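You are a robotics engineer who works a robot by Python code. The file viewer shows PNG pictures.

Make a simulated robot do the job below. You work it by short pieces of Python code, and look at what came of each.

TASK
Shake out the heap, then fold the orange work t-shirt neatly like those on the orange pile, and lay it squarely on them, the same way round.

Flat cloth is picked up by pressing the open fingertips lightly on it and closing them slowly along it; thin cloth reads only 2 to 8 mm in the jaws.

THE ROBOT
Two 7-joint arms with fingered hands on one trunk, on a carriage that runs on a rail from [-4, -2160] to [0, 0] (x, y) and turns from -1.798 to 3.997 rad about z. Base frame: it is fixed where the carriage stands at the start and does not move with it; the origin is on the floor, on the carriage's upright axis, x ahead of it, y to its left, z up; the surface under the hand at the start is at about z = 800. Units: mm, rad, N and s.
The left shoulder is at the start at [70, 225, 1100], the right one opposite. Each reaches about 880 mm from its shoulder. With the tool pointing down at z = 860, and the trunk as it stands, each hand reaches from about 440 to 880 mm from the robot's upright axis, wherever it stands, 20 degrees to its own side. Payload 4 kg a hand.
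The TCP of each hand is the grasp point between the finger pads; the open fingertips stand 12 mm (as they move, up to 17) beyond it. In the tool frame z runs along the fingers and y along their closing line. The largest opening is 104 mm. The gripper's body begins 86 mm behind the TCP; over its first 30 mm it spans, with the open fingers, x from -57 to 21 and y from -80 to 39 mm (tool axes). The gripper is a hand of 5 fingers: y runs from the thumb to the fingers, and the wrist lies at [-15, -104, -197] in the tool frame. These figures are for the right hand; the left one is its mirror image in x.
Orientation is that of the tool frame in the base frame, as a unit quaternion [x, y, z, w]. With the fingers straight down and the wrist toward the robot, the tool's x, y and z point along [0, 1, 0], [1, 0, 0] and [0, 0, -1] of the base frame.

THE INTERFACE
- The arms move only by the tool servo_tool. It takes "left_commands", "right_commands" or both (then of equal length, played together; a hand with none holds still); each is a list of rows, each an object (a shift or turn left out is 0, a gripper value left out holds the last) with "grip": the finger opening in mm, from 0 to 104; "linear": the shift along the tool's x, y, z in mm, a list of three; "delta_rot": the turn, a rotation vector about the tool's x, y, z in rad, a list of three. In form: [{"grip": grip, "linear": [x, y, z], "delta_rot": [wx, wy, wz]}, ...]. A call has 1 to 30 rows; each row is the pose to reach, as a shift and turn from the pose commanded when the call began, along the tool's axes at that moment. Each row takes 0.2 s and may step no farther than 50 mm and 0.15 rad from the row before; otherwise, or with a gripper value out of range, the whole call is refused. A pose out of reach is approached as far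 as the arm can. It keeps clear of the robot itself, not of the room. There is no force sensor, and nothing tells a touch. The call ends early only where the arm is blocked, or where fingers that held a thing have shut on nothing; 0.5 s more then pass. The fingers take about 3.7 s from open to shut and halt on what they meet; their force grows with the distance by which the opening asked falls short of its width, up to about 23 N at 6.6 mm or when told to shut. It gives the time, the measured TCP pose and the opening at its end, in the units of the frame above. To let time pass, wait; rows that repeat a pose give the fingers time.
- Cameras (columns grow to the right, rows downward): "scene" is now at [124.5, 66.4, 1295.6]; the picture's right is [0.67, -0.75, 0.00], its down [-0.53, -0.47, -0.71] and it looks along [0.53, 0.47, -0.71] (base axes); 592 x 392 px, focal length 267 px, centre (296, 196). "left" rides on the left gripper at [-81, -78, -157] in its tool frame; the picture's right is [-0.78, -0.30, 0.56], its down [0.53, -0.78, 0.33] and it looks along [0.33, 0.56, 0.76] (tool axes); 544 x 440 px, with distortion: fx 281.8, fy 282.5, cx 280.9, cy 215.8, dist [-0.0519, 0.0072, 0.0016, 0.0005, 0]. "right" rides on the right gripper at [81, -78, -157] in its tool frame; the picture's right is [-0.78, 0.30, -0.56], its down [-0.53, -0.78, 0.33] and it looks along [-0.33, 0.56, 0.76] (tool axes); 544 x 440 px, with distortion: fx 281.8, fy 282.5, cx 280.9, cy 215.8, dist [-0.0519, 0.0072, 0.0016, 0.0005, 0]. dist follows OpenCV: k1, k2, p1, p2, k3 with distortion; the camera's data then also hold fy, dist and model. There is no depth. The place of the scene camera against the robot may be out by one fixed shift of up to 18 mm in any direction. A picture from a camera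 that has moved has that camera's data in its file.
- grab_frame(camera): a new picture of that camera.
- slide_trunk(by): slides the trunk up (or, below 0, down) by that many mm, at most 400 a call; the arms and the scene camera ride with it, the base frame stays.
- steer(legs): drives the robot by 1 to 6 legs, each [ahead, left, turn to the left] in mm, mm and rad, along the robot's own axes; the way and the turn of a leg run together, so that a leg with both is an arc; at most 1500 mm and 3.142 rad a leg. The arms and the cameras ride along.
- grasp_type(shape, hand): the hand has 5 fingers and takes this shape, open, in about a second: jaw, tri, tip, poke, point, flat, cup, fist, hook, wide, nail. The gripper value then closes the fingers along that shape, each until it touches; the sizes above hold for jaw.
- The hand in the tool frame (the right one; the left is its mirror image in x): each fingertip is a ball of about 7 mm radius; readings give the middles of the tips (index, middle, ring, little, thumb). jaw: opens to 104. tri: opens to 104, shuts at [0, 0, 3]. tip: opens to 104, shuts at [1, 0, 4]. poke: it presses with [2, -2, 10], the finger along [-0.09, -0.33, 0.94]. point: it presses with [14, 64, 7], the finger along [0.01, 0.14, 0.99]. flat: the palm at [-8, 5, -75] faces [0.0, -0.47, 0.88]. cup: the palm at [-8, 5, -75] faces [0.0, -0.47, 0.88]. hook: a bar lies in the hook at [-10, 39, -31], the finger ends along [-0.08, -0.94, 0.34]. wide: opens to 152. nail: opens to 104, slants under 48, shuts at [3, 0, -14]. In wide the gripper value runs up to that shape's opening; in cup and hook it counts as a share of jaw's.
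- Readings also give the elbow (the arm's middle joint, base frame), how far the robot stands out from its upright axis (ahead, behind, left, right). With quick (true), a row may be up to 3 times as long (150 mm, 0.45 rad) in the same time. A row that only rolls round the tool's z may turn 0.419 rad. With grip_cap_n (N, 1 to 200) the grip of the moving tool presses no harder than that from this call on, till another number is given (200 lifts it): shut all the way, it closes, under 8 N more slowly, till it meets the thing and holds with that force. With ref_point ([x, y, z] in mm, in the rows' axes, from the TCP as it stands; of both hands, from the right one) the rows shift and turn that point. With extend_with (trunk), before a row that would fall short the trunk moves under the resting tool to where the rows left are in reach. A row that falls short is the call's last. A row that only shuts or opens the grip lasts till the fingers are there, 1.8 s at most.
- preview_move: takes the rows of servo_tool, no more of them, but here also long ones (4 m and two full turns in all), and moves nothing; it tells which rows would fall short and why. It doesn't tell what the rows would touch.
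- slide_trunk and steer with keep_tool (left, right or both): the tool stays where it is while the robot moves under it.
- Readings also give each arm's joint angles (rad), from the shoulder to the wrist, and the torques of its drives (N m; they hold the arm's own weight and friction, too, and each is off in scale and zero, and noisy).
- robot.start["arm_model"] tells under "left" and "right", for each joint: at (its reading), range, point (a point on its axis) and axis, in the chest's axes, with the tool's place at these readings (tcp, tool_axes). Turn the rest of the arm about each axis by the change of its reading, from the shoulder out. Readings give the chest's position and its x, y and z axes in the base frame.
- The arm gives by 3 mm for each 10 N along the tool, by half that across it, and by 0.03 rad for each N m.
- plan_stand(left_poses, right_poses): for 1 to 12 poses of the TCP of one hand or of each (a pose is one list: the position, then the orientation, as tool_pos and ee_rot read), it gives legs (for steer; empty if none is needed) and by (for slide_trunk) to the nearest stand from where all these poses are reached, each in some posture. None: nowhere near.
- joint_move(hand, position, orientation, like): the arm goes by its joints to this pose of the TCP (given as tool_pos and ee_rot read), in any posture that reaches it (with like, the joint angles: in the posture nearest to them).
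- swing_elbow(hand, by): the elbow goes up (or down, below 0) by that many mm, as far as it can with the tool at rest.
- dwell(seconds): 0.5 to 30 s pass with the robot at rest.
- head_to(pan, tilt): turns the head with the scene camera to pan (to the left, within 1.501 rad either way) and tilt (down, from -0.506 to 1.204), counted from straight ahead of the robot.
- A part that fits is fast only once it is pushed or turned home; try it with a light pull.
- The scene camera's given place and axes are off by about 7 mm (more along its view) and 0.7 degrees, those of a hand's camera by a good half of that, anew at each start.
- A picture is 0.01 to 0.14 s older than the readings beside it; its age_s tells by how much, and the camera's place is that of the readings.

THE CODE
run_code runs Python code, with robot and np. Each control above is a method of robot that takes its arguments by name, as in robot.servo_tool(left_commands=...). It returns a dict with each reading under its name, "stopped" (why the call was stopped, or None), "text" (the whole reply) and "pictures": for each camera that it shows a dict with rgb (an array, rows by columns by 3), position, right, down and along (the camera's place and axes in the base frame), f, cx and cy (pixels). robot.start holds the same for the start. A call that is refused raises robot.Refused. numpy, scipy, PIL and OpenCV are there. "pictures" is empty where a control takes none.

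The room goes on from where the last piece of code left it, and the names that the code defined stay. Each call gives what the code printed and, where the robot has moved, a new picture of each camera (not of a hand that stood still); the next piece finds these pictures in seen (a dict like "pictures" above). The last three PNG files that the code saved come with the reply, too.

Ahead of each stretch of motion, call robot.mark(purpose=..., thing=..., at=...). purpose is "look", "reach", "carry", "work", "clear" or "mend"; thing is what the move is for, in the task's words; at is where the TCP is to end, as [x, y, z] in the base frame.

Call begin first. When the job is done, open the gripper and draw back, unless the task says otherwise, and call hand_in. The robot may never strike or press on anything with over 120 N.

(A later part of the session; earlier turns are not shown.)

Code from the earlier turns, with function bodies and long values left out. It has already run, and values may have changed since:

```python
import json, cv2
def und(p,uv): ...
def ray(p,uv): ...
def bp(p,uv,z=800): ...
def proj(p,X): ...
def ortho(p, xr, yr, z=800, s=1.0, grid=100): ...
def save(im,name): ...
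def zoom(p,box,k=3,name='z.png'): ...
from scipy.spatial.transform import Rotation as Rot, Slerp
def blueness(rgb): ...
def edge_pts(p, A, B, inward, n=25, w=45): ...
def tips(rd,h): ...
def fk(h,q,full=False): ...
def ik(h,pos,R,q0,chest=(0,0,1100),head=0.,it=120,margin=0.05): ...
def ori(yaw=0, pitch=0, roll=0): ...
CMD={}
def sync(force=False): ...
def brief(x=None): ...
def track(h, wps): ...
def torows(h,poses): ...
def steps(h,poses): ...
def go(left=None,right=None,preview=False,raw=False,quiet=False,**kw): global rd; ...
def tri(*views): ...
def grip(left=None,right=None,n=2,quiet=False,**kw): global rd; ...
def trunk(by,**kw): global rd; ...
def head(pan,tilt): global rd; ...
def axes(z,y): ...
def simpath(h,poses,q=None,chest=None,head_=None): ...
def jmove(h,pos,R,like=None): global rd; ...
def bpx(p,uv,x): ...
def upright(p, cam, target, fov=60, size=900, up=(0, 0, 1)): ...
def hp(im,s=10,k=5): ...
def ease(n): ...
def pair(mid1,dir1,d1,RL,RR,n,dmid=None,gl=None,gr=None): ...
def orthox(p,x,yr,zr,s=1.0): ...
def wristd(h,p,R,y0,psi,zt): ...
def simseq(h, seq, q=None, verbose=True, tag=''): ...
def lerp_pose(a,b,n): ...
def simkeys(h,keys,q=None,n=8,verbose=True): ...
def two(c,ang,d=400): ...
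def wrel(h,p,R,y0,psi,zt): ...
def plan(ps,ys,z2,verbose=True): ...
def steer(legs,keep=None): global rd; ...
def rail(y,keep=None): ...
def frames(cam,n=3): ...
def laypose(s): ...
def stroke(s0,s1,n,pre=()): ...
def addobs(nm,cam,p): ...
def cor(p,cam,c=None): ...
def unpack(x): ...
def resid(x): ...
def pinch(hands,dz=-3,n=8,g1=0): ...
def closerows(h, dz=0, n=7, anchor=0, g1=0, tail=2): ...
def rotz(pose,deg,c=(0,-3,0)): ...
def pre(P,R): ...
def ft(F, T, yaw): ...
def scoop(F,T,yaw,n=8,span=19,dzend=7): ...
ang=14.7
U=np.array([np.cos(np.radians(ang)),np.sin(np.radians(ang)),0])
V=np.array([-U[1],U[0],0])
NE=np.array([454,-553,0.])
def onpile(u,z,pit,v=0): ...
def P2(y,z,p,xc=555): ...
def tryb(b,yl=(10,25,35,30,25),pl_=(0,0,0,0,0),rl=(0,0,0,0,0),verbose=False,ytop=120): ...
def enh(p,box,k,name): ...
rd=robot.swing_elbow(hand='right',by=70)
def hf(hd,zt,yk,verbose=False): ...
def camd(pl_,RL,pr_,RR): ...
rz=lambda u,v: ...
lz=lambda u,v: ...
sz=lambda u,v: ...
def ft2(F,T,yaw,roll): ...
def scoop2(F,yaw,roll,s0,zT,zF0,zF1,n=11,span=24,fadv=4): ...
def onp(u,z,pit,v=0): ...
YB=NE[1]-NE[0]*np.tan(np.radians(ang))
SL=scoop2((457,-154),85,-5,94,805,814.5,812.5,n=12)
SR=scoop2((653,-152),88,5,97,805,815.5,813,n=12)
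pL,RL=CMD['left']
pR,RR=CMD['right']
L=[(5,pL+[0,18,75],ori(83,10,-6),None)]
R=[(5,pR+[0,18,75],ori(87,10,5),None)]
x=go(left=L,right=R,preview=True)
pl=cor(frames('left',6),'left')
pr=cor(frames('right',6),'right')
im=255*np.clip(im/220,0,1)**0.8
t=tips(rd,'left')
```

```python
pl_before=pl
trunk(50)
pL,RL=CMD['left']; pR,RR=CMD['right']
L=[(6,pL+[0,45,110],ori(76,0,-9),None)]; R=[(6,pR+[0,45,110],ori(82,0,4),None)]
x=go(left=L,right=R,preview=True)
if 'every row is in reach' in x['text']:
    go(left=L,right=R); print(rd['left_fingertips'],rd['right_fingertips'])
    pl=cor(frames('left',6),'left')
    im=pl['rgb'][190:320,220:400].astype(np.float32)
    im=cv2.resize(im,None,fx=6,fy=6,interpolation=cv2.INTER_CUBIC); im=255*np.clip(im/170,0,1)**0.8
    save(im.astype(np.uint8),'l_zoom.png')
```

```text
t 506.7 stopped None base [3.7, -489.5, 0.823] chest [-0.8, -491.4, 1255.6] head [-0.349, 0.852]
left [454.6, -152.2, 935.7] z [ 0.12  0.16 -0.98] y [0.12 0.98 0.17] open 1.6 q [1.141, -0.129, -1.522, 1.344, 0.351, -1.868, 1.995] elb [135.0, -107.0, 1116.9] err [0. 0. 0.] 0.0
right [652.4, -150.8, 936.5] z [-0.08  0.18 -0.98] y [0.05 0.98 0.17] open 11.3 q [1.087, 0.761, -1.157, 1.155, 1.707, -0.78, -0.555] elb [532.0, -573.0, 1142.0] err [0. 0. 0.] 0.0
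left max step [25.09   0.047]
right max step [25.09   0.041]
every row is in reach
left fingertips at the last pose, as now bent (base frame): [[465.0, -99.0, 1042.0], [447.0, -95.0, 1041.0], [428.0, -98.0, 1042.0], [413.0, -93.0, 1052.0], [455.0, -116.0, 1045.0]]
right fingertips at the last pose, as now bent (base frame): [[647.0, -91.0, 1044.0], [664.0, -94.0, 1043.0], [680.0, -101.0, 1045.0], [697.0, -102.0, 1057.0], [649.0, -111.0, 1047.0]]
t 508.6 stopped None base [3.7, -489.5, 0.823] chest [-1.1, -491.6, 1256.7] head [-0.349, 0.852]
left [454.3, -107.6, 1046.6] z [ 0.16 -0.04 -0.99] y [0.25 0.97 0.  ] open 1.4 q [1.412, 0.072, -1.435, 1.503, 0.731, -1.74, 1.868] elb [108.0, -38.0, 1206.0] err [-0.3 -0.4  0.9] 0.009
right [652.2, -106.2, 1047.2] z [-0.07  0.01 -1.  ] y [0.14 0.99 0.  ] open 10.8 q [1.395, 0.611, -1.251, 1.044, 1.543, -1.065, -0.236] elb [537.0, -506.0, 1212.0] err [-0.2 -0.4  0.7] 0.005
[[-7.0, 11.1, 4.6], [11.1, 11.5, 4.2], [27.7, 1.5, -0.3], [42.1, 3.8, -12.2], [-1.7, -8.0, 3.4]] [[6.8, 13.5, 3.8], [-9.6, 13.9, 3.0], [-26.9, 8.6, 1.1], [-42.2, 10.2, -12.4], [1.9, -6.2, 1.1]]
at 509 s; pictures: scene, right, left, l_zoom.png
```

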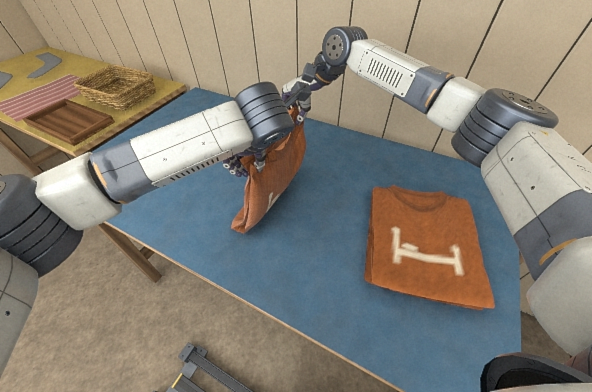

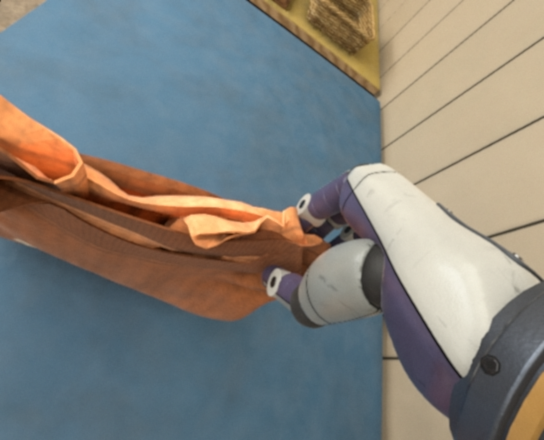

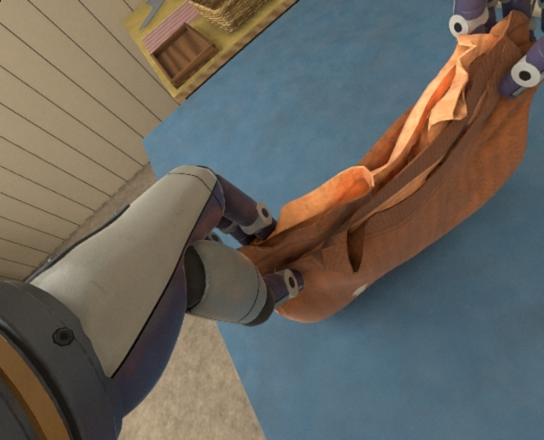

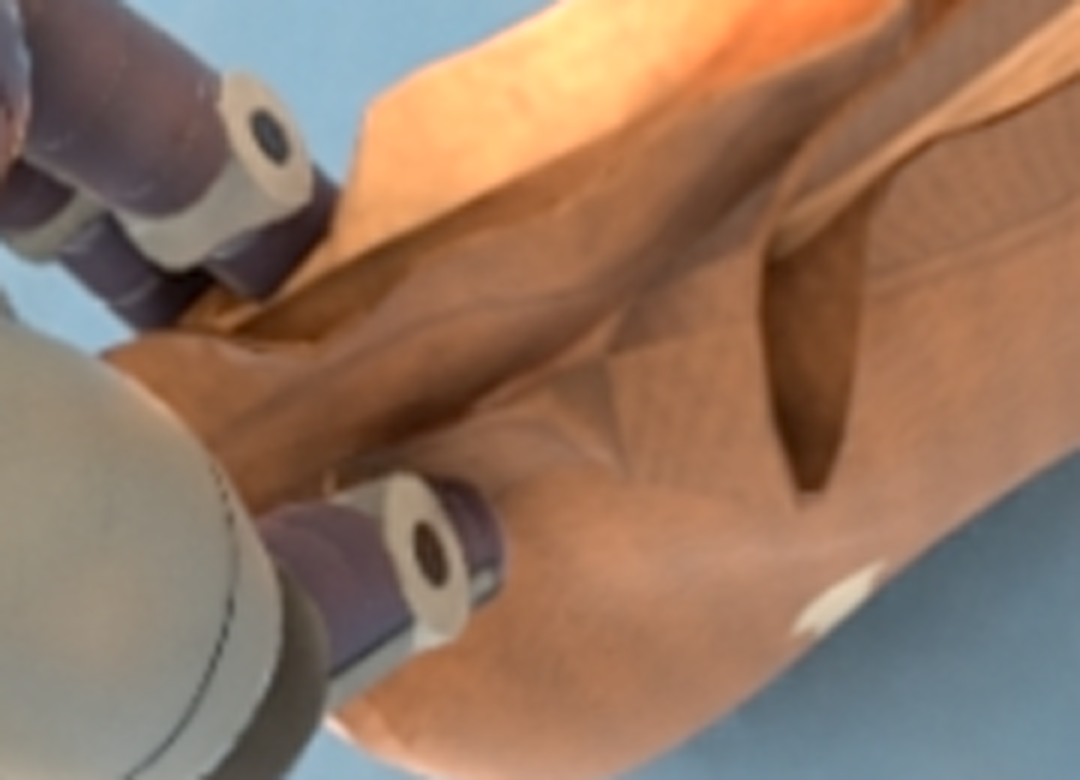

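```python
psi0=np.degrees(rd['robot x, y, heading'][2]); yb=rd['chest position'][1]
DD=float(np.linalg.norm(CMD['left'][0]-CMD['right'][0]))
Z=Rot.from_euler('z',psi0-ang,degrees=True)
PL,PR=onp(6,1165,-3)
mid=Z.apply((PL[0]+PR[0])/2-[0,YB,0])+[0,yb,0]
L,R_=pair(mid,Z.apply(V),DD,Z*PL[1],Z*PR[1],20)
z0=CMD['left'][0][2]
for T in (L,R_):
    for i,(p,Rr,g) in enumerate(T):
        k=min(1,(i+1)/10); p[2]=z0+(1165-z0)*(3*k*k-2*k**3)
print('cam',min(camd(a[0],a[1],b[0],b[1]) for a,b in zip(L,R_)))
x=go(left=L,right=R_,raw=True,preview=True)
if 'every row is in reach' in x['text']:
    go(left=L,right=R_,raw=True); print(rd['left_fingertips'],rd['right_fingertips'])
    pl=cor(frames('left',6),'left')
    im=pl['rgb'][190:320,220:400].astype(np.float32)
    im=cv2.resize(im,None,fx=6,fy=6,interpolation=cv2.INTER_CUBIC); im=255*np.clip(im/170,0,1)**0.8
    save(im.astype(np.uint8),'l_zoom.png')
```

```text
cam 65.56048530303661
left max step [21.488  0.036]
right max step [23.002  0.036]
every row is in reach
left fingertips at the last pose, as now bent (base frame): [[263.0, -74.0, 1161.0], [251.0, -61.0, 1161.0], [232.0, -55.0, 1164.0], [224.0, -43.0, 1175.0], [246.0, -84.0, 1164.0]]
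right fingertips at the last pose, as now bent (base frame): [[400.0, -197.0, 1161.0], [412.0, -208.0, 1160.0], [421.0, -222.0, 1162.0], [435.0, -231.0, 1174.0], [390.0, -215.0, 1165.0]]
t 514.3 stopped None base [3.7, -489.5, 0.823] chest [-1.1, -491.6, 1256.0] head [-0.349, 0.852]
left [250.5, -76.1, 1165.8] z [ 0.01 -0.09 -1.  ] y [ 0.72  0.69 -0.05] open 1.2 q [1.632, 0.724, -1.257, 2.164, 1.236, -1.658, 1.347] elb [-92.0, 52.0, 1278.0] err [-0.2 -0.3  0.8] 0.002
right [395.1, -211.2, 1165.8] z [-0.08  0.   -1.  ] y [ 0.64  0.77 -0.05] open 8.3 q [1.676, 0.737, -1.306, 2.171, 1.248, -1.63, 1.356] elb [547.0, -546.0, 1289.0] err [-0.7 -0.9  0.8] 0.009
[[-7.0, 11.1, 4.6], [10.9, 10.1, 4.0], [27.7, 1.5, -0.3], [42.1, 3.8, -12.2], [-3.7, -8.0, 3.2]] [[3.9, 13.9, 3.7], [-11.1, 13.7, 4.2], [-27.7, 7.9, 1.6], [-41.7, 9.0, -11.7], [-0.6, -6.3, 1.3]]
at 515 s; pictures: scene, right, left, l_zoom.png
```

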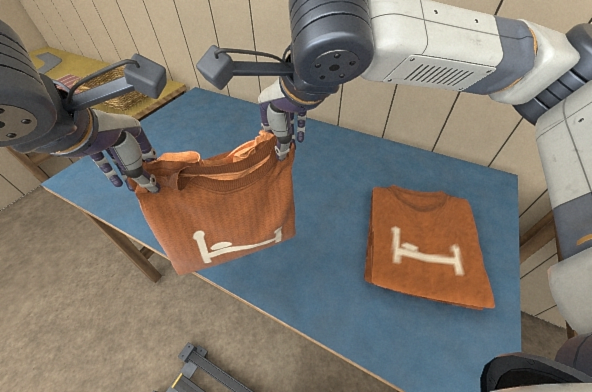

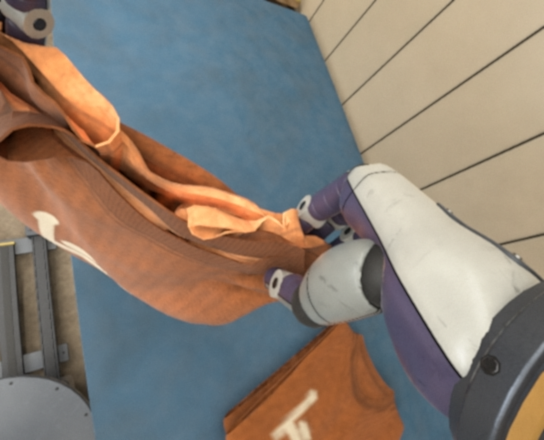

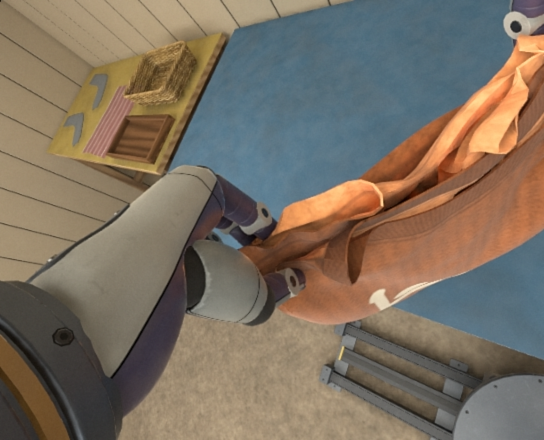

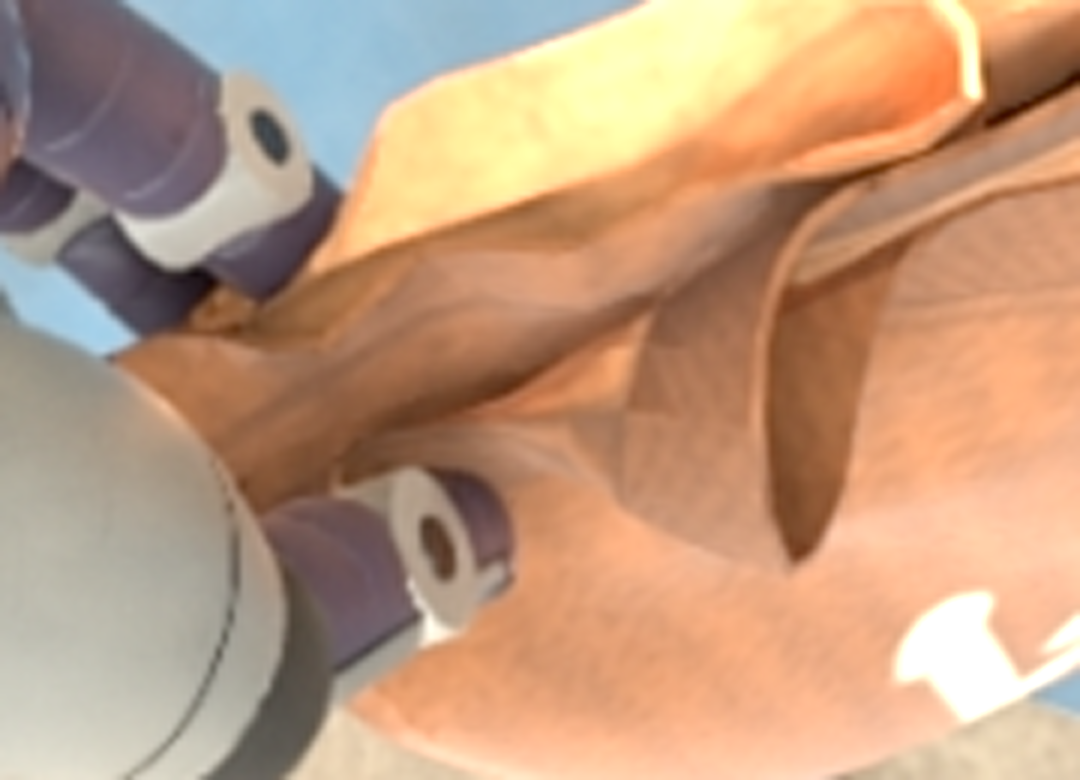

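```python
ps=cor(frames('scene',3),'scene')
a,b_=CMD['left'][0],CMD['right'][0]; nrm=np.cross(a-b_,[0,0,1]); nrm/=np.linalg.norm(nrm)
def onplane(p,uv,off=0):
    d=ray(p,uv)[0]; o=np.array(p['position']); t=((a+nrm*off-o)@nrm)/(d@nrm); return (o+t*d).round()
print(nrm)
for uv in ((180,275),(240,256),(295,235)): print([onplane(ps,uv,o) for o in (-15,0,15)])
zoom(ps,(120,110,320,290),5,'s_zoom.png')
```

```text
[ 0.68    0.7332 -0.    ]
[array([209., -58., 912.]), array([214., -42., 887.]), array([219., -25., 862.])]
[array([ 304., -146.,  913.]), array([ 314., -134.,  888.]), array([ 323., -122.,  863.])]
[array([ 400., -235.,  929.]), array([ 414., -227.,  905.]), array([ 427., -219.,  881.])]
at 515 s; pictures: s_zoom.png
```

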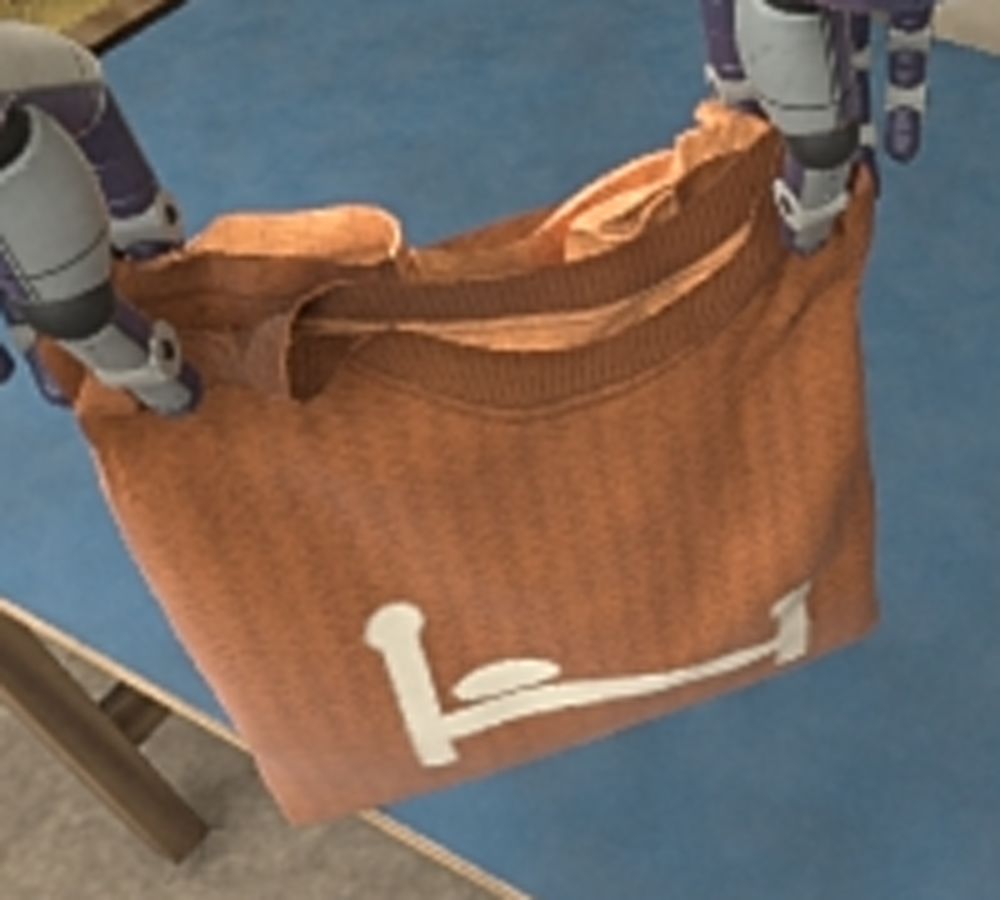

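```python
x0,y0,ps_=rd['robot x, y, heading']; a_=np.radians(ang); d=(YB-4)-rd['chest position'][1]
steer([[0,0,a_-ps_],[d*np.sin(a_),d*np.cos(a_),0]])
head(0.0,0.9)
print(rd['left_fingertips'],rd['right_fingertips'])
def uvz(P): P=np.array(P,float); return np.array([(P-NE)@U,(P-NE)@V,P[2]]).round(1)
print(uvz(CMD['left'][0]),uvz(CMD['right'][0]))
```

```text
t 518.4 stopped None base [-1.1, -673.5, 0.252] chest [-0.9, -674.2, 1256.0] head [-0.349, 0.852]
left [434.1, -458.1, 1165.8] z [-0.03 -0.08 -1.  ] y [ 0.98  0.21 -0.05] open 0.9 q [1.63, 0.728, -1.255, 2.169, 1.23, -1.656, 1.351] elb [212.0, -167.0, 1278.0] err [0. 0. 0.] 0.0
right [483.7, -649.7, 1165.8] z [-0.07  0.04 -1.  ] y [ 0.95  0.31 -0.05] open 8.1 q [1.676, 0.737, -1.306, 2.171, 1.25, -1.628, 1.356] elb [432.0, -1015.0, 1289.0] err [0. 0. 0.] 0.0
[[-7.0, 11.1, 4.6], [10.9, 10.1, 4.0], [27.7, 1.5, -0.3], [42.1, 3.8, -12.2], [-5.3, -7.9, 3.7]] [[5.1, 13.4, 5.1], [-11.1, 13.7, 4.2], [-28.2, 8.1, 0.9], [-41.7, 9.0, -11.7], [-1.5, -5.6, 1.0]]
[   4.8   96.8 1165.8] [   4.2 -101.1 1165.8]
at 520 s; pictures: scene, right, left
```

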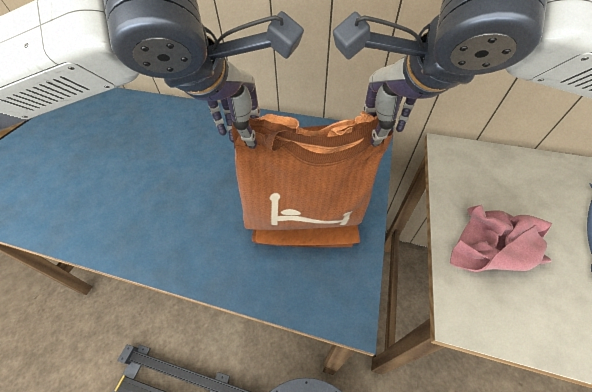

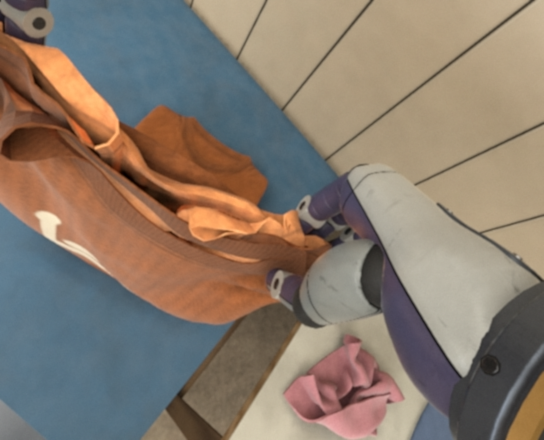

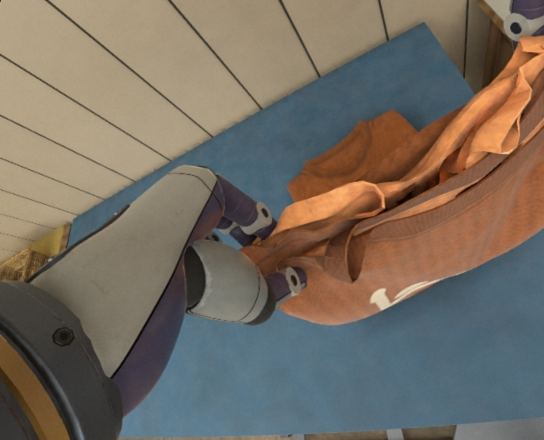

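```python
ps=cor(frames('scene',4),'scene')
zoom(ps,(215,100,405,265),6,'s_zoom.png')
def onu(p,uv,u):
    d=ray(p,uv)[0]; o=np.array(p['position']); t=((NE+U*u-o)@U)/(d@U); return uvz(o+t*d)
print(uvz(ps['position']))
for uv in ((245,229),(305,228),(364,226)): print([onu(ps,uv,u) for u in (-20,-10,0,10,20)])
for uv in ((253,243),(359,243)): print('pile',[uvz(bp(ps,uv,z)[0]) for z in (815,825,835)])
```

```text
[-335.2   12.1 1443.1]
[array([-20. , 139.3, 926.9]), array([-10. , 143.3, 910.6]), array([  0. , 147.3, 894.2]), array([ 10. , 151.4, 877.8]), array([ 20. , 155.4, 861.4])]
[array([-20. ,   4. , 931.2]), array([-10. ,   3.7, 914.9]), array([  0. ,   3.4, 898.7]), array([ 10. ,   3.2, 882.4]), array([ 20. ,   2.9, 866.2])]
[array([ -20. , -125.8,  939.5]), array([ -10. , -130.1,  923.5]), array([   0. , -134.5,  907.5]), array([  10. , -138.9,  891.5]), array([  20. , -143.3,  875.5])]
pile [array([  5.3, 140. , 815. ]), array([ -0.1, 138. , 825. ]), array([ -5.5, 135.9, 835. ])]
pile [array([   5.6, -139.1,  815. ]), array([   0.2, -136.7,  825. ]), array([  -5.3, -134.2,  835. ])]
at 520 s; pictures: s_zoom.png
```

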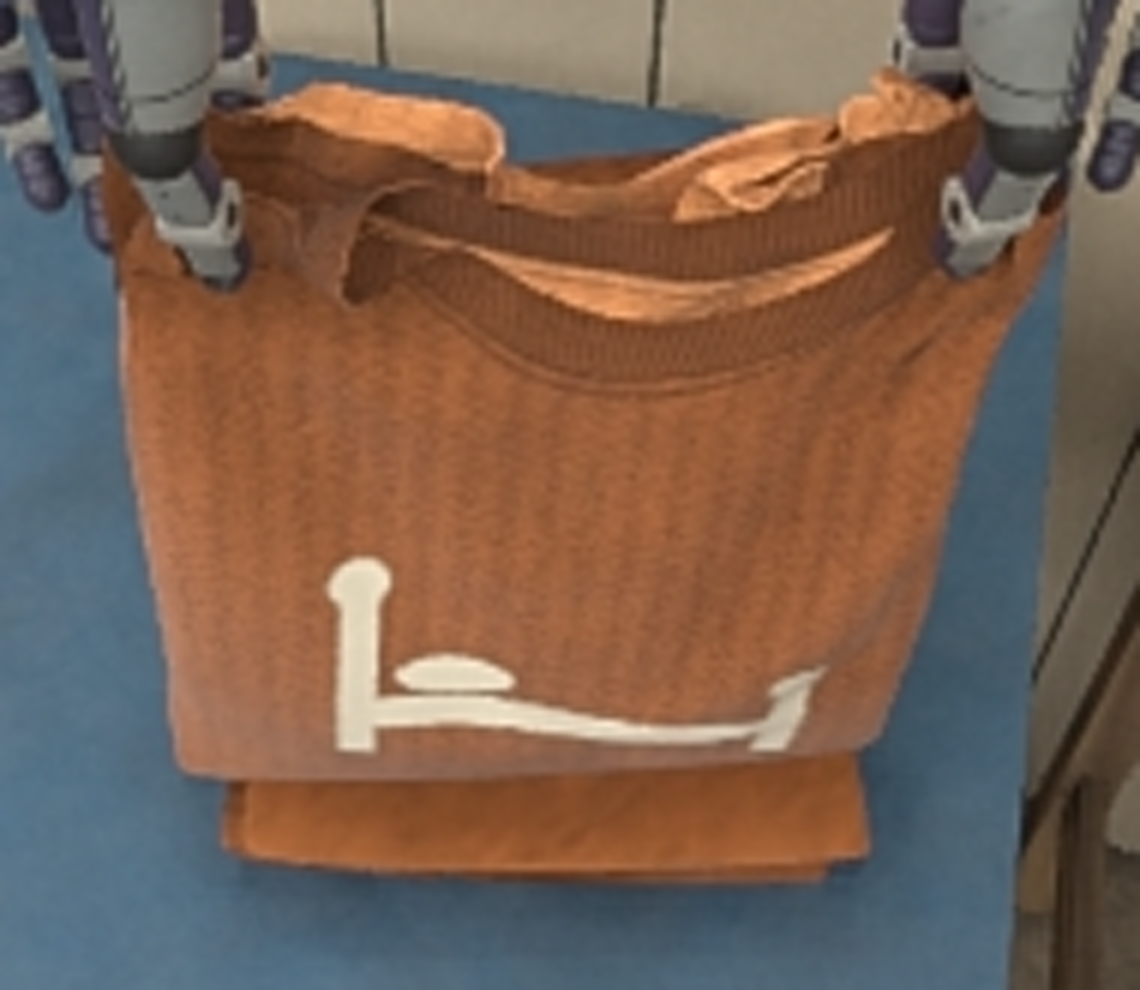

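```python
trunk(-32)
def wp(keys):
    return [(n,*onp(u,z,p,v)[0],None) for n,u,z,p,v in keys],[(n,*onp(u,z,p,v)[1],None) for n,u,z,p,v in keys]
L,R=wp([(3,8,1120,-3,-7),(6,36,1098,-4,-7),(10,100,1052,-6,-5)])
x=go(left=L,right=R,preview=True)
if 'every row is in reach' in x['text']:
    go(left=L,right=R)
    ps=cor(frames('scene',3),'scene'); zoom(ps,(215,100,405,275),6,'s_zoom.png')
```

```text
t 521.0 stopped None base [-1.1, -673.6, 0.252] chest [-1.6, -675.5, 1223.5] head [0.002, 0.902]
left [433.5, -459.6, 1134.4] z [-0.03 -0.08 -1.  ] y [ 0.98  0.21 -0.05] open 0.9 q [1.634, 0.728, -1.257, 2.169, 1.232, -1.656, 1.351] elb [212.0, -168.0, 1247.0] err [0. 0. 0.] 0.0
right [483.3, -650.7, 1134.4] z [-0.07  0.04 -1.  ] y [ 0.95  0.31 -0.05] open 8.1 q [1.677, 0.735, -1.304, 2.169, 1.25, -1.63, 1.354] elb [432.0, -1015.0, 1257.0] err [0. 0. 0.] 0.0
left max step [23.597  0.01 ]
right max step [23.597  0.01 ]
every row is in reach
left fingertips at the last pose, as now bent (base frame): [[539.0, -442.0, 1046.0], [534.0, -424.0, 1046.0], [523.0, -409.0, 1049.0], [523.0, -394.0, 1060.0], [520.0, -443.0, 1050.0]]
right fingertips at the last pose, as now bent (base frame): [[589.0, -619.0, 1046.0], [593.0, -634.0, 1045.0], [593.0, -652.0, 1047.0], [600.0, -666.0, 1059.0], [572.0, -632.0, 1051.0]]
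t 523.6 stopped None base [-1.1, -673.6, 0.252] chest [-1.0, -675.4, 1224.6] head [0.002, 0.902]
left [527.4, -436.6, 1050.9] z [-0.09 -0.09 -0.99] y [ 0.97  0.2  -0.11] open 0.9 q [1.475, 0.646, -1.353, 1.841, 1.077, -1.452, 1.141] elb [234.0, -185.0, 1202.0] err [ 0.5  0.2 -1.1] 0.001
right [577.6, -627.6, 1050.9] z [-0.12  0.04 -0.99] y [ 0.95  0.3  -0.1 ] open 7.8 q [1.52, 0.663, -1.412, 1.847, 1.103, -1.417, 1.161] elb [444.0, -992.0, 1214.0] err [ 0.5  0.5 -1.1] 0.004
at 524 s; pictures: scene, right, left, s_zoom.png
```

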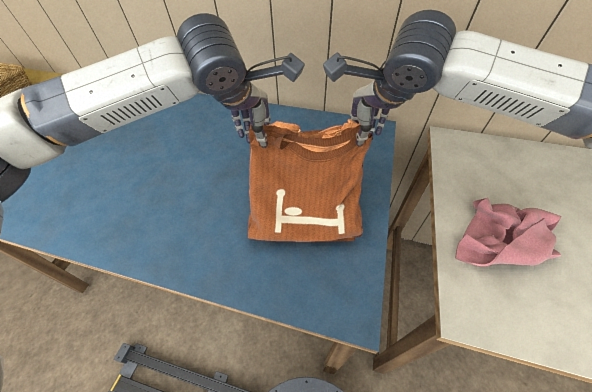

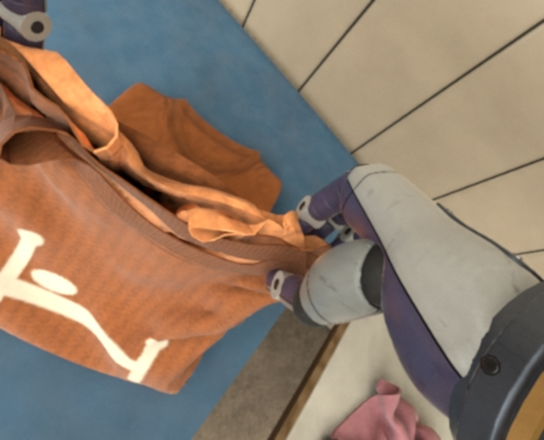

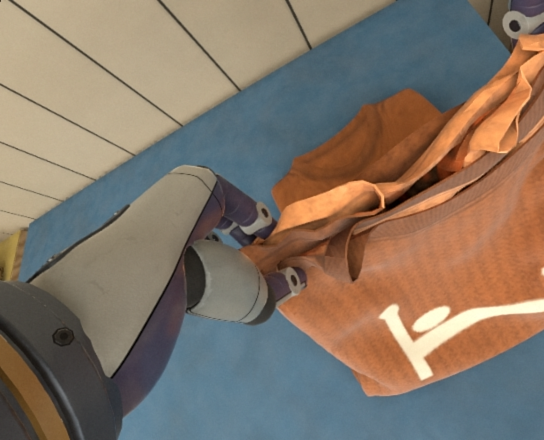

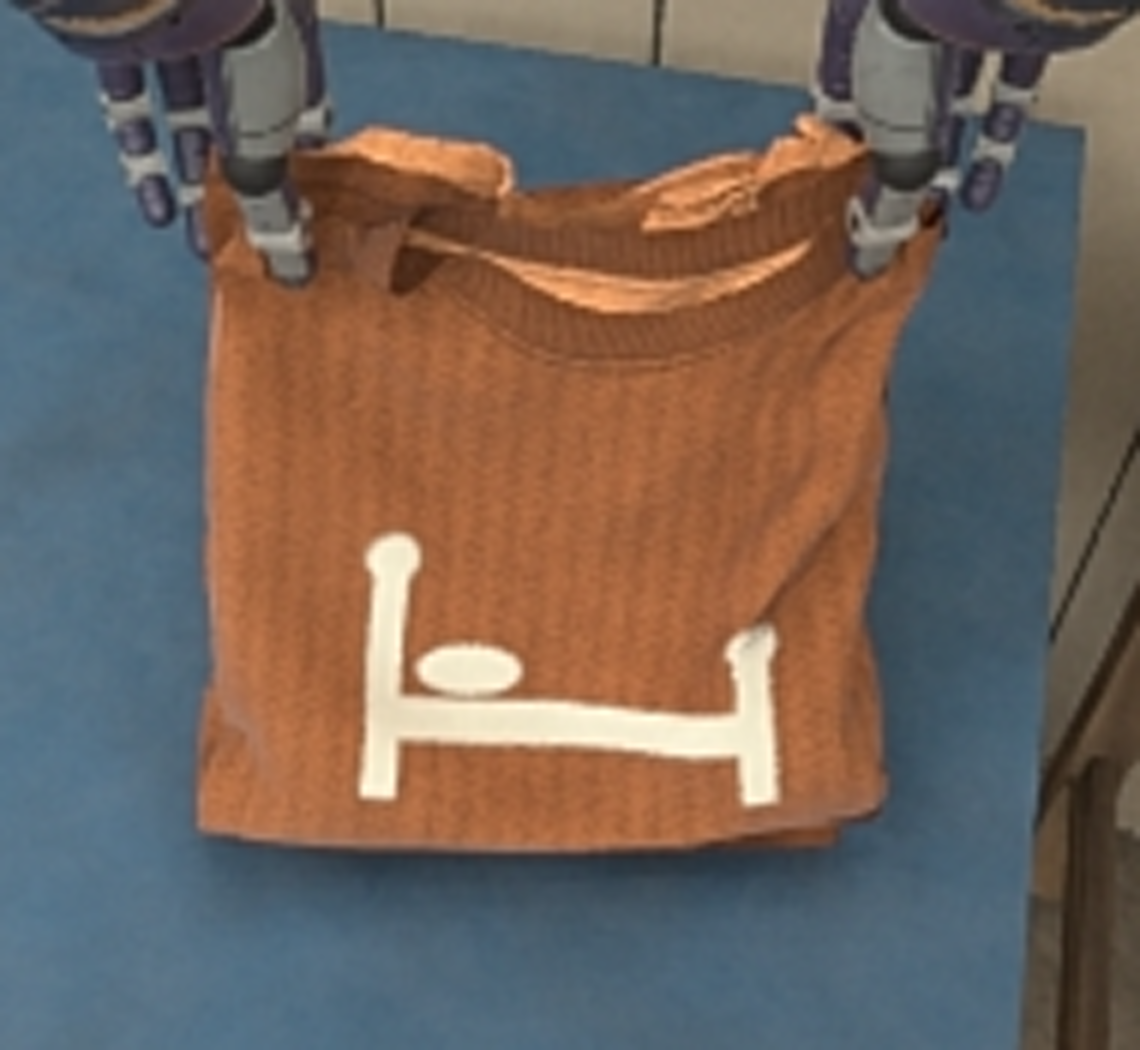

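```python
pl=cor(frames('left',3),'left'); pr=cor(frames('right',3),'right')
a=tri((ps,(248.2,237.8)),(pl,(367,394))); b_=tri((ps,(362.3,234.5)),(pr,(177,393)))
print('left',uvz(a[0]),a[1],'right',uvz(b_[0]),b_[1])
print('print feet',uvz(tri((ps,(277.7,233)),(pl,(426,378)))[0]),uvz(tri((ps,(341.7,234)),(pr,(134,381)))[0]))
print('mid edge',[uvz(bp(ps,(305,242),z)[0]) for z in (835,850,865)])
zoom(pl,(300,270,544,440),4,'l_zoom.png'); zoom(pr,(0,270,260,440),4,'r_zoom.png')
```

```text
left [-10.4 143.1 839. ] [1.0, 1.0] right [ -12.4 -132.4  858. ] [0.4, 0.4]
print feet [-15.2  68.8 869.7] [-16.7 -82.9 867.5]
mid edge [array([-19.9,   3.4, 835. ]), array([-28.1,   3.6, 850. ]), array([-36.3,   3.9, 865. ])]
at 524 s; pictures: l_zoom.png, r_zoom.png
```

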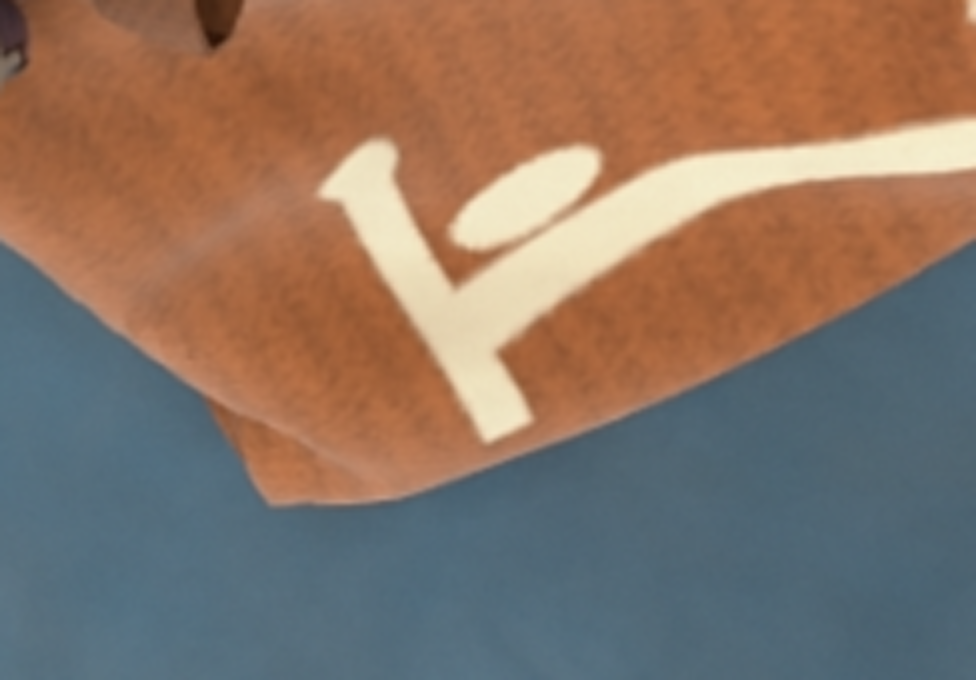

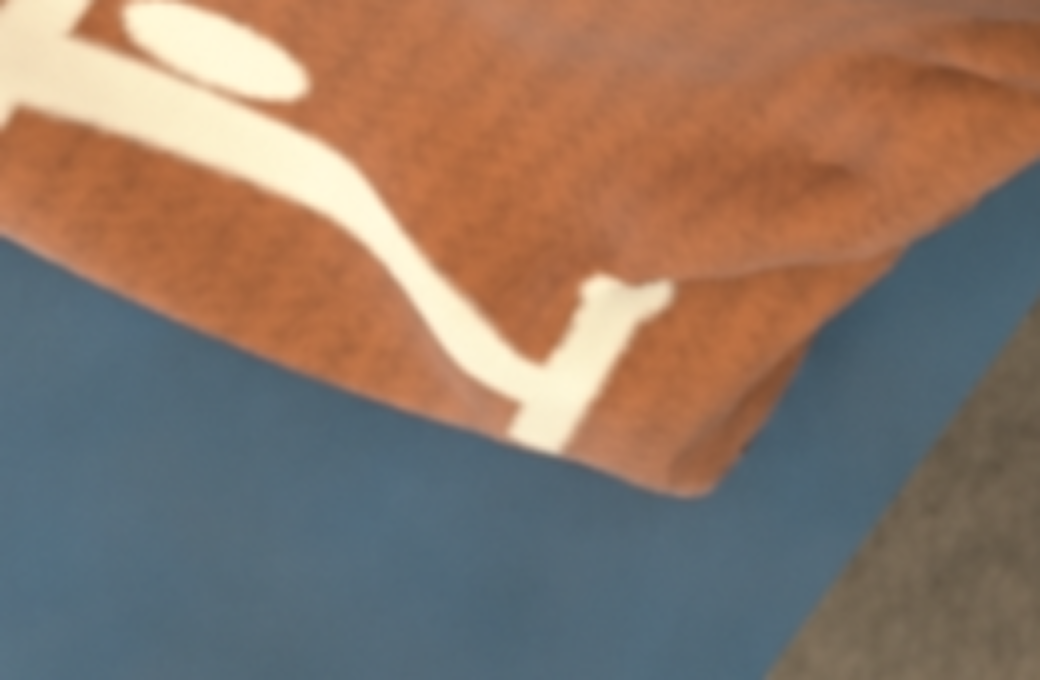

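```python
L,R=wp([(4,168,1000,-8,-3),(8,225,935,-10,-1),(11,256,890,-12,0)])
x=go(left=L,right=R,preview=True)
if 'every row is in reach' in x['text']:
    go(left=L,right=R)
    ps=cor(frames('scene',3),'scene'); zoom(ps,(215,100,405,275),6,'s_zoom.png')
    def orthoP(p,z,s=2.2,ur=(-80,420),vr=(-220,220)):
        us=np.arange(ur[1],ur[0],-1/s); vs=np.arange(vr[1],vr[0],-1/s)
        Ug,Vg=np.meshgrid(us,vs,indexing='ij')
        P=NE[None,None]+Ug[...,None]*U+Vg[...,None]*V+np.array([0,0,z])
        uv=proj(p,P.reshape(-1,3)).reshape(Ug.shape+(2,)).astype(np.float32)
        im=cv2.remap(np.ascontiguousarray(p['rgb']),uv[...,0],uv[...,1],cv2.INTER_CUBIC).copy()
        f=lambda u,v:(int((vr[1]-v)*s),int((ur[1]-u)*s))
        for u in range(-50,420,50):
            cv2.line(im,f(u,vr[1]),f(u,vr[1]-10),(255,255,0),1); cv2.putText(im,str(u),f(u,vr[1]-12),0,0.45,(255,255,0),1)
        for v in range(-200,220,50):
            cv2.line(im,f(ur[1],v),f(ur[1]-10,v),(255,255,0),1); cv2.putText(im,str(v),f(ur[1]-18,v),0,0.45,(255,255,0),1)
        cv2.rectangle(im,f(312,134),f(0,-134),(0,255,0),1)
        return im
    save(orthoP(ps,850),'p_ortho.png')
```

```text
left max step [25.432  0.013]
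right max step [25.432  0.013]
every row is in reach
left fingertips at the last pose, as now bent (base frame): [[688.0, -397.0, 883.0], [683.0, -380.0, 883.0], [673.0, -365.0, 887.0], [674.0, -349.0, 897.0], [670.0, -399.0, 888.0]]
right fingertips at the last pose, as now bent (base frame): [[737.0, -575.0, 883.0], [742.0, -590.0, 882.0], [742.0, -608.0, 885.0], [750.0, -621.0, 896.0], [721.0, -589.0, 889.0]]
t 527.0 stopped None base [-1.1, -673.6, 0.252] chest [-1.6, -675.7, 1223.2] head [0.002, 0.902]
left [675.9, -392.4, 890.1] z [-0.19 -0.1  -0.98] y [ 0.96  0.2  -0.21] open 0.9 q [1.304, 0.264, -1.401, 0.864, 1.115, -1.077, 0.623] elb [303.0, -291.0, 1138.0] err [-0.6 -0.   0.1] 0.006
right [725.8, -583.7, 889.8] z [-0.22  0.01 -0.98] y [ 0.93  0.3  -0.21] open 7.8 q [1.321, 0.258, -1.449, 0.862, 1.154, -1.056, 0.641] elb [454.0, -858.0, 1143.0] err [-0.9  0.  -0.2] 0.005
at 527 s; pictures: scene, right, left, s_zoom.png, p_ortho.png
```

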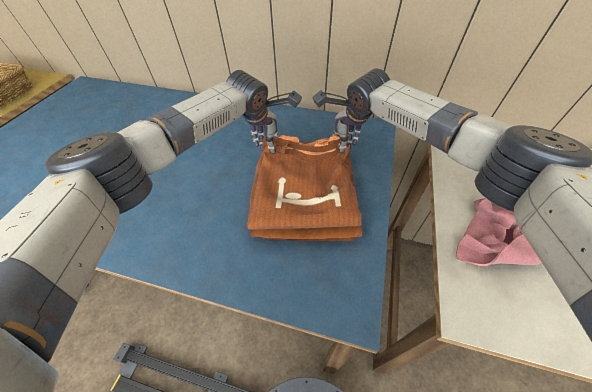

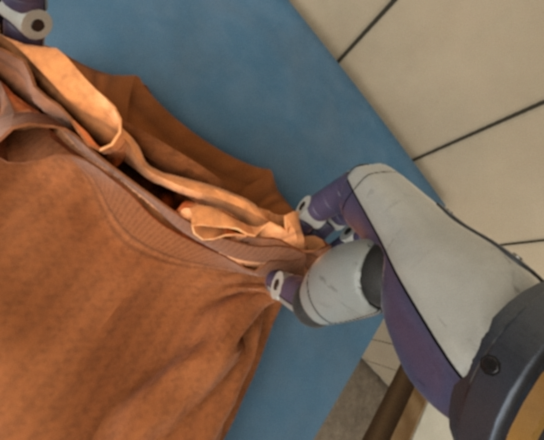

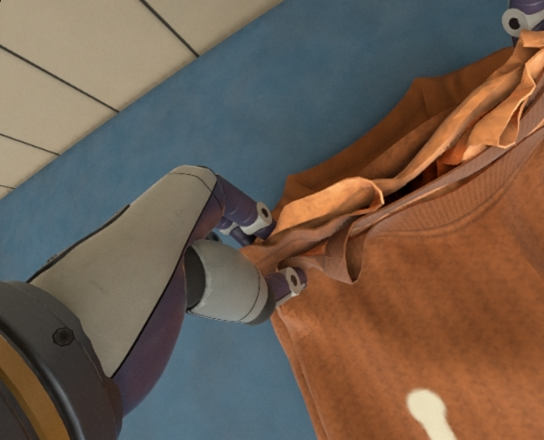

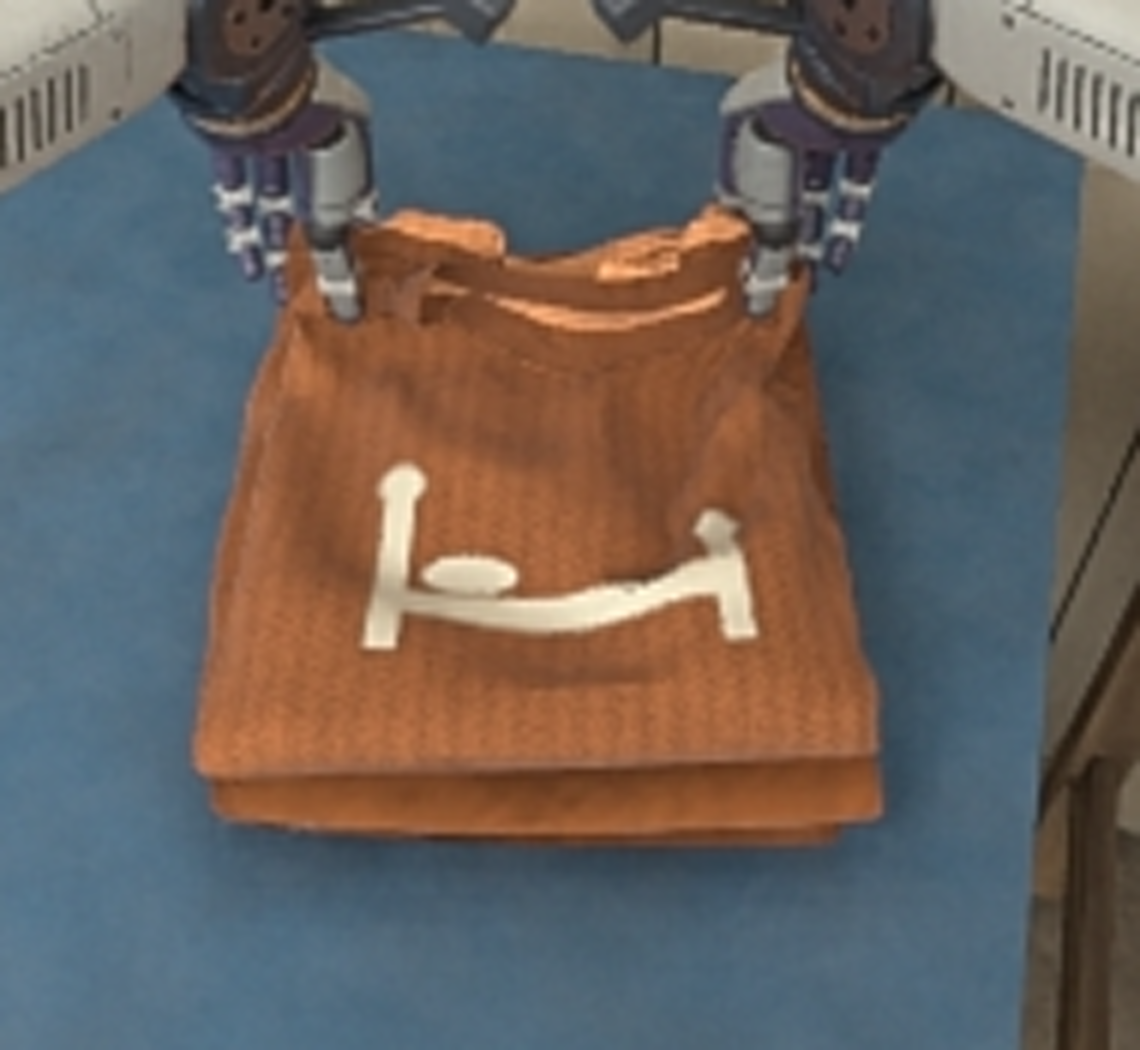

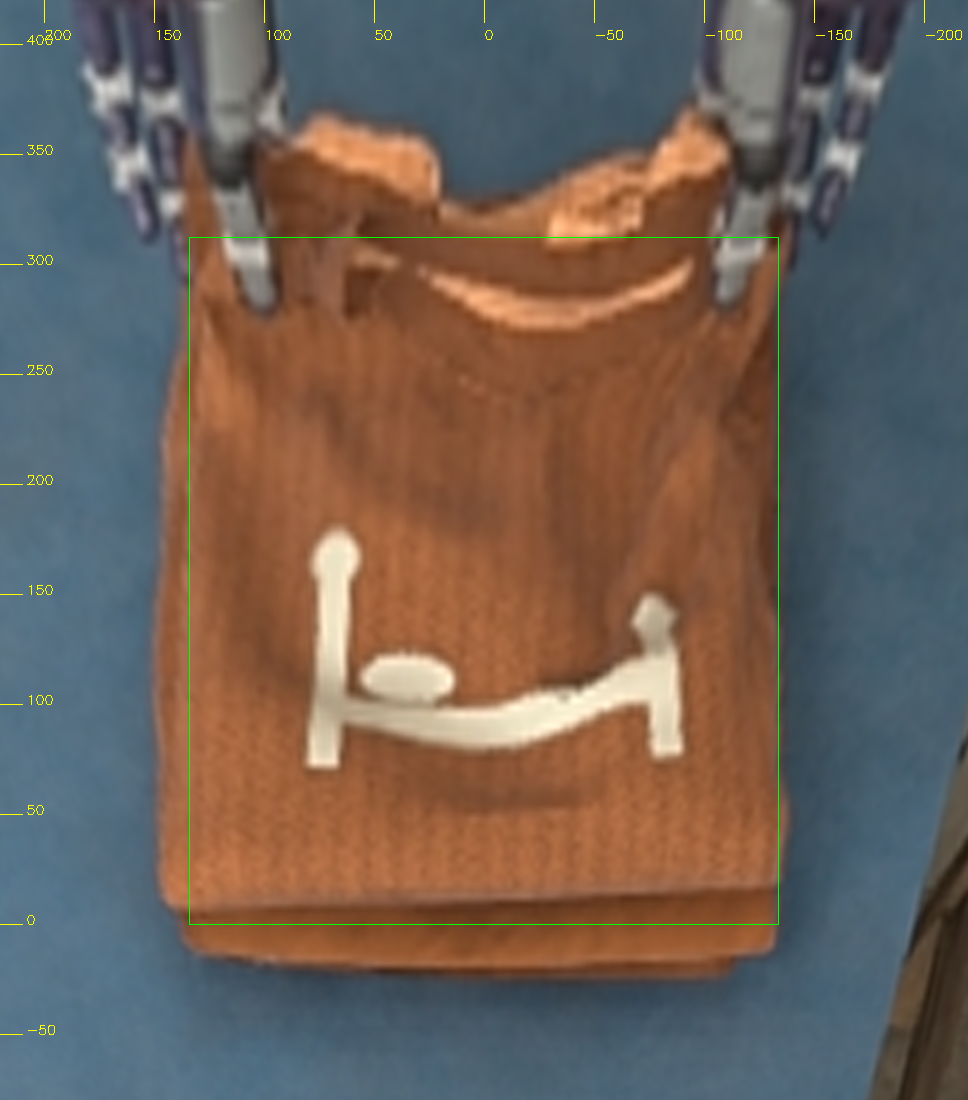

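```python
def raws(keys):
    return [(*onp(u,z,p,v)[0],g) for u,z,p,v,g in keys],[(*onp(u,z,p,v)[1],g) for u,z,p,v,g in keys]
K1=[(260,880,-14,0,0),(264,870,-16,0,0),(266,864,-17,0,0)]
K2=[(269,864,-16,0,14),(276,865,-12,0,24),(286,866,-7,0,30),(298,867,-2,0,32),(310,868,3,0,32),(320,871,7,0,32),(326,884,10,0,34),(326,905,10,0,38)]
L1,R1=raws(K1); L2,R2=raws(K2)
x=go(left=L1+L2,right=R1+R2,raw=True,preview=True)
b=(-675,14.5,1223)
simseq('left',[(p,r,b) for p,r,g in L1+L2]); simseq('right',[(p,r,b) for p,r,g in R1+R2])
```

```text
left max step [21.     0.087]
right max step [21.     0.087]
every row is in reach
left fingertips at the last pose, as now bent (base frame): [[757.0, -379.0, 902.0], [753.0, -362.0, 901.0], [741.0, -347.0, 903.0], [738.0, -332.0, 914.0], [738.0, -381.0, 900.0]]
right fingertips at the last pose, as now bent (base frame): [[806.0, -557.0, 903.0], [812.0, -571.0, 902.0], [811.0, -590.0, 903.0], [814.0, -604.0, 915.0], [789.0, -571.0, 902.0]]
 left worst 0.6 margins [1.67 0.52 1.1  0.51 1.66 0.93 2.16] q [ 1.29  0.29 -1.46  0.89  0.81 -0.73  0.84] elb [ 301. -285. 1132.]
 right worst 0.6 margins [1.65 0.49 1.04 0.47 1.61 0.94 2.13] q [ 1.31  0.26 -1.52  0.87  0.84 -0.71  0.87] elb [ 454. -862. 1138.]
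at 527 s; pictures: scene
```

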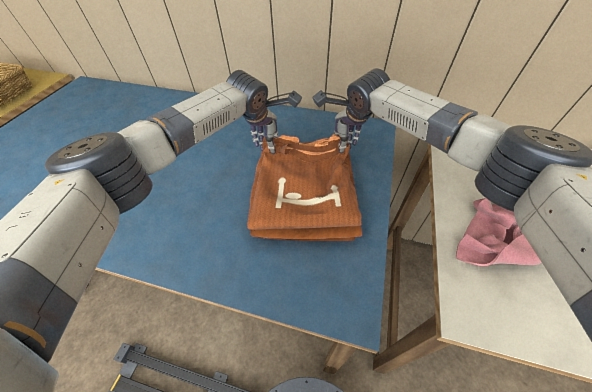

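```python
go(left=L1,right=R1,raw=True,quiet=True)
robot.mark(purpose='clear',thing='folded t-shirt on the orange pile',at=[752,-372,905])
K2=[(266,864,-17,0,12),(266,864,-17,0,14),(268,864,-16,0,19),(271,864,-15,0,24),(274,864,-14,0,28),(275,864,-13,0,30),(275,864,-13,0,30)]
L2,R2=raws(K2)
go(left=L2,right=R2,raw=True)
ps=cor(frames('scene',3),'scene'); zoom(ps,(225,110,385,255),7,'s_zoom.png')
```

```text
t 530.8 stopped None base [-1.1, -673.6, 0.252] chest [-1.5, -675.2, 1223.2] head [0.002, 0.902]
left [694.4, -387.0, 863.4] z [-0.21 -0.11 -0.97] y [ 0.95  0.2  -0.23] open 29.4 q [1.285, 0.134, -1.372, 0.585, 1.155, -1.014, 0.464] elb [319.0, -332.0, 1131.0] err [-0.5  0.6 -0.6] 0.003
right [744.7, -578.3, 864.0] z [-0.24 -0.   -0.97] y [ 0.93  0.3  -0.23] open 25.3 q [1.299, 0.124, -1.417, 0.574, 1.197, -1.0, 0.471] elb [447.0, -813.0, 1135.0] err [-0.4  0.6  0. ] 0.002
at 531 s; pictures: scene, right, left, s_zoom.png
```

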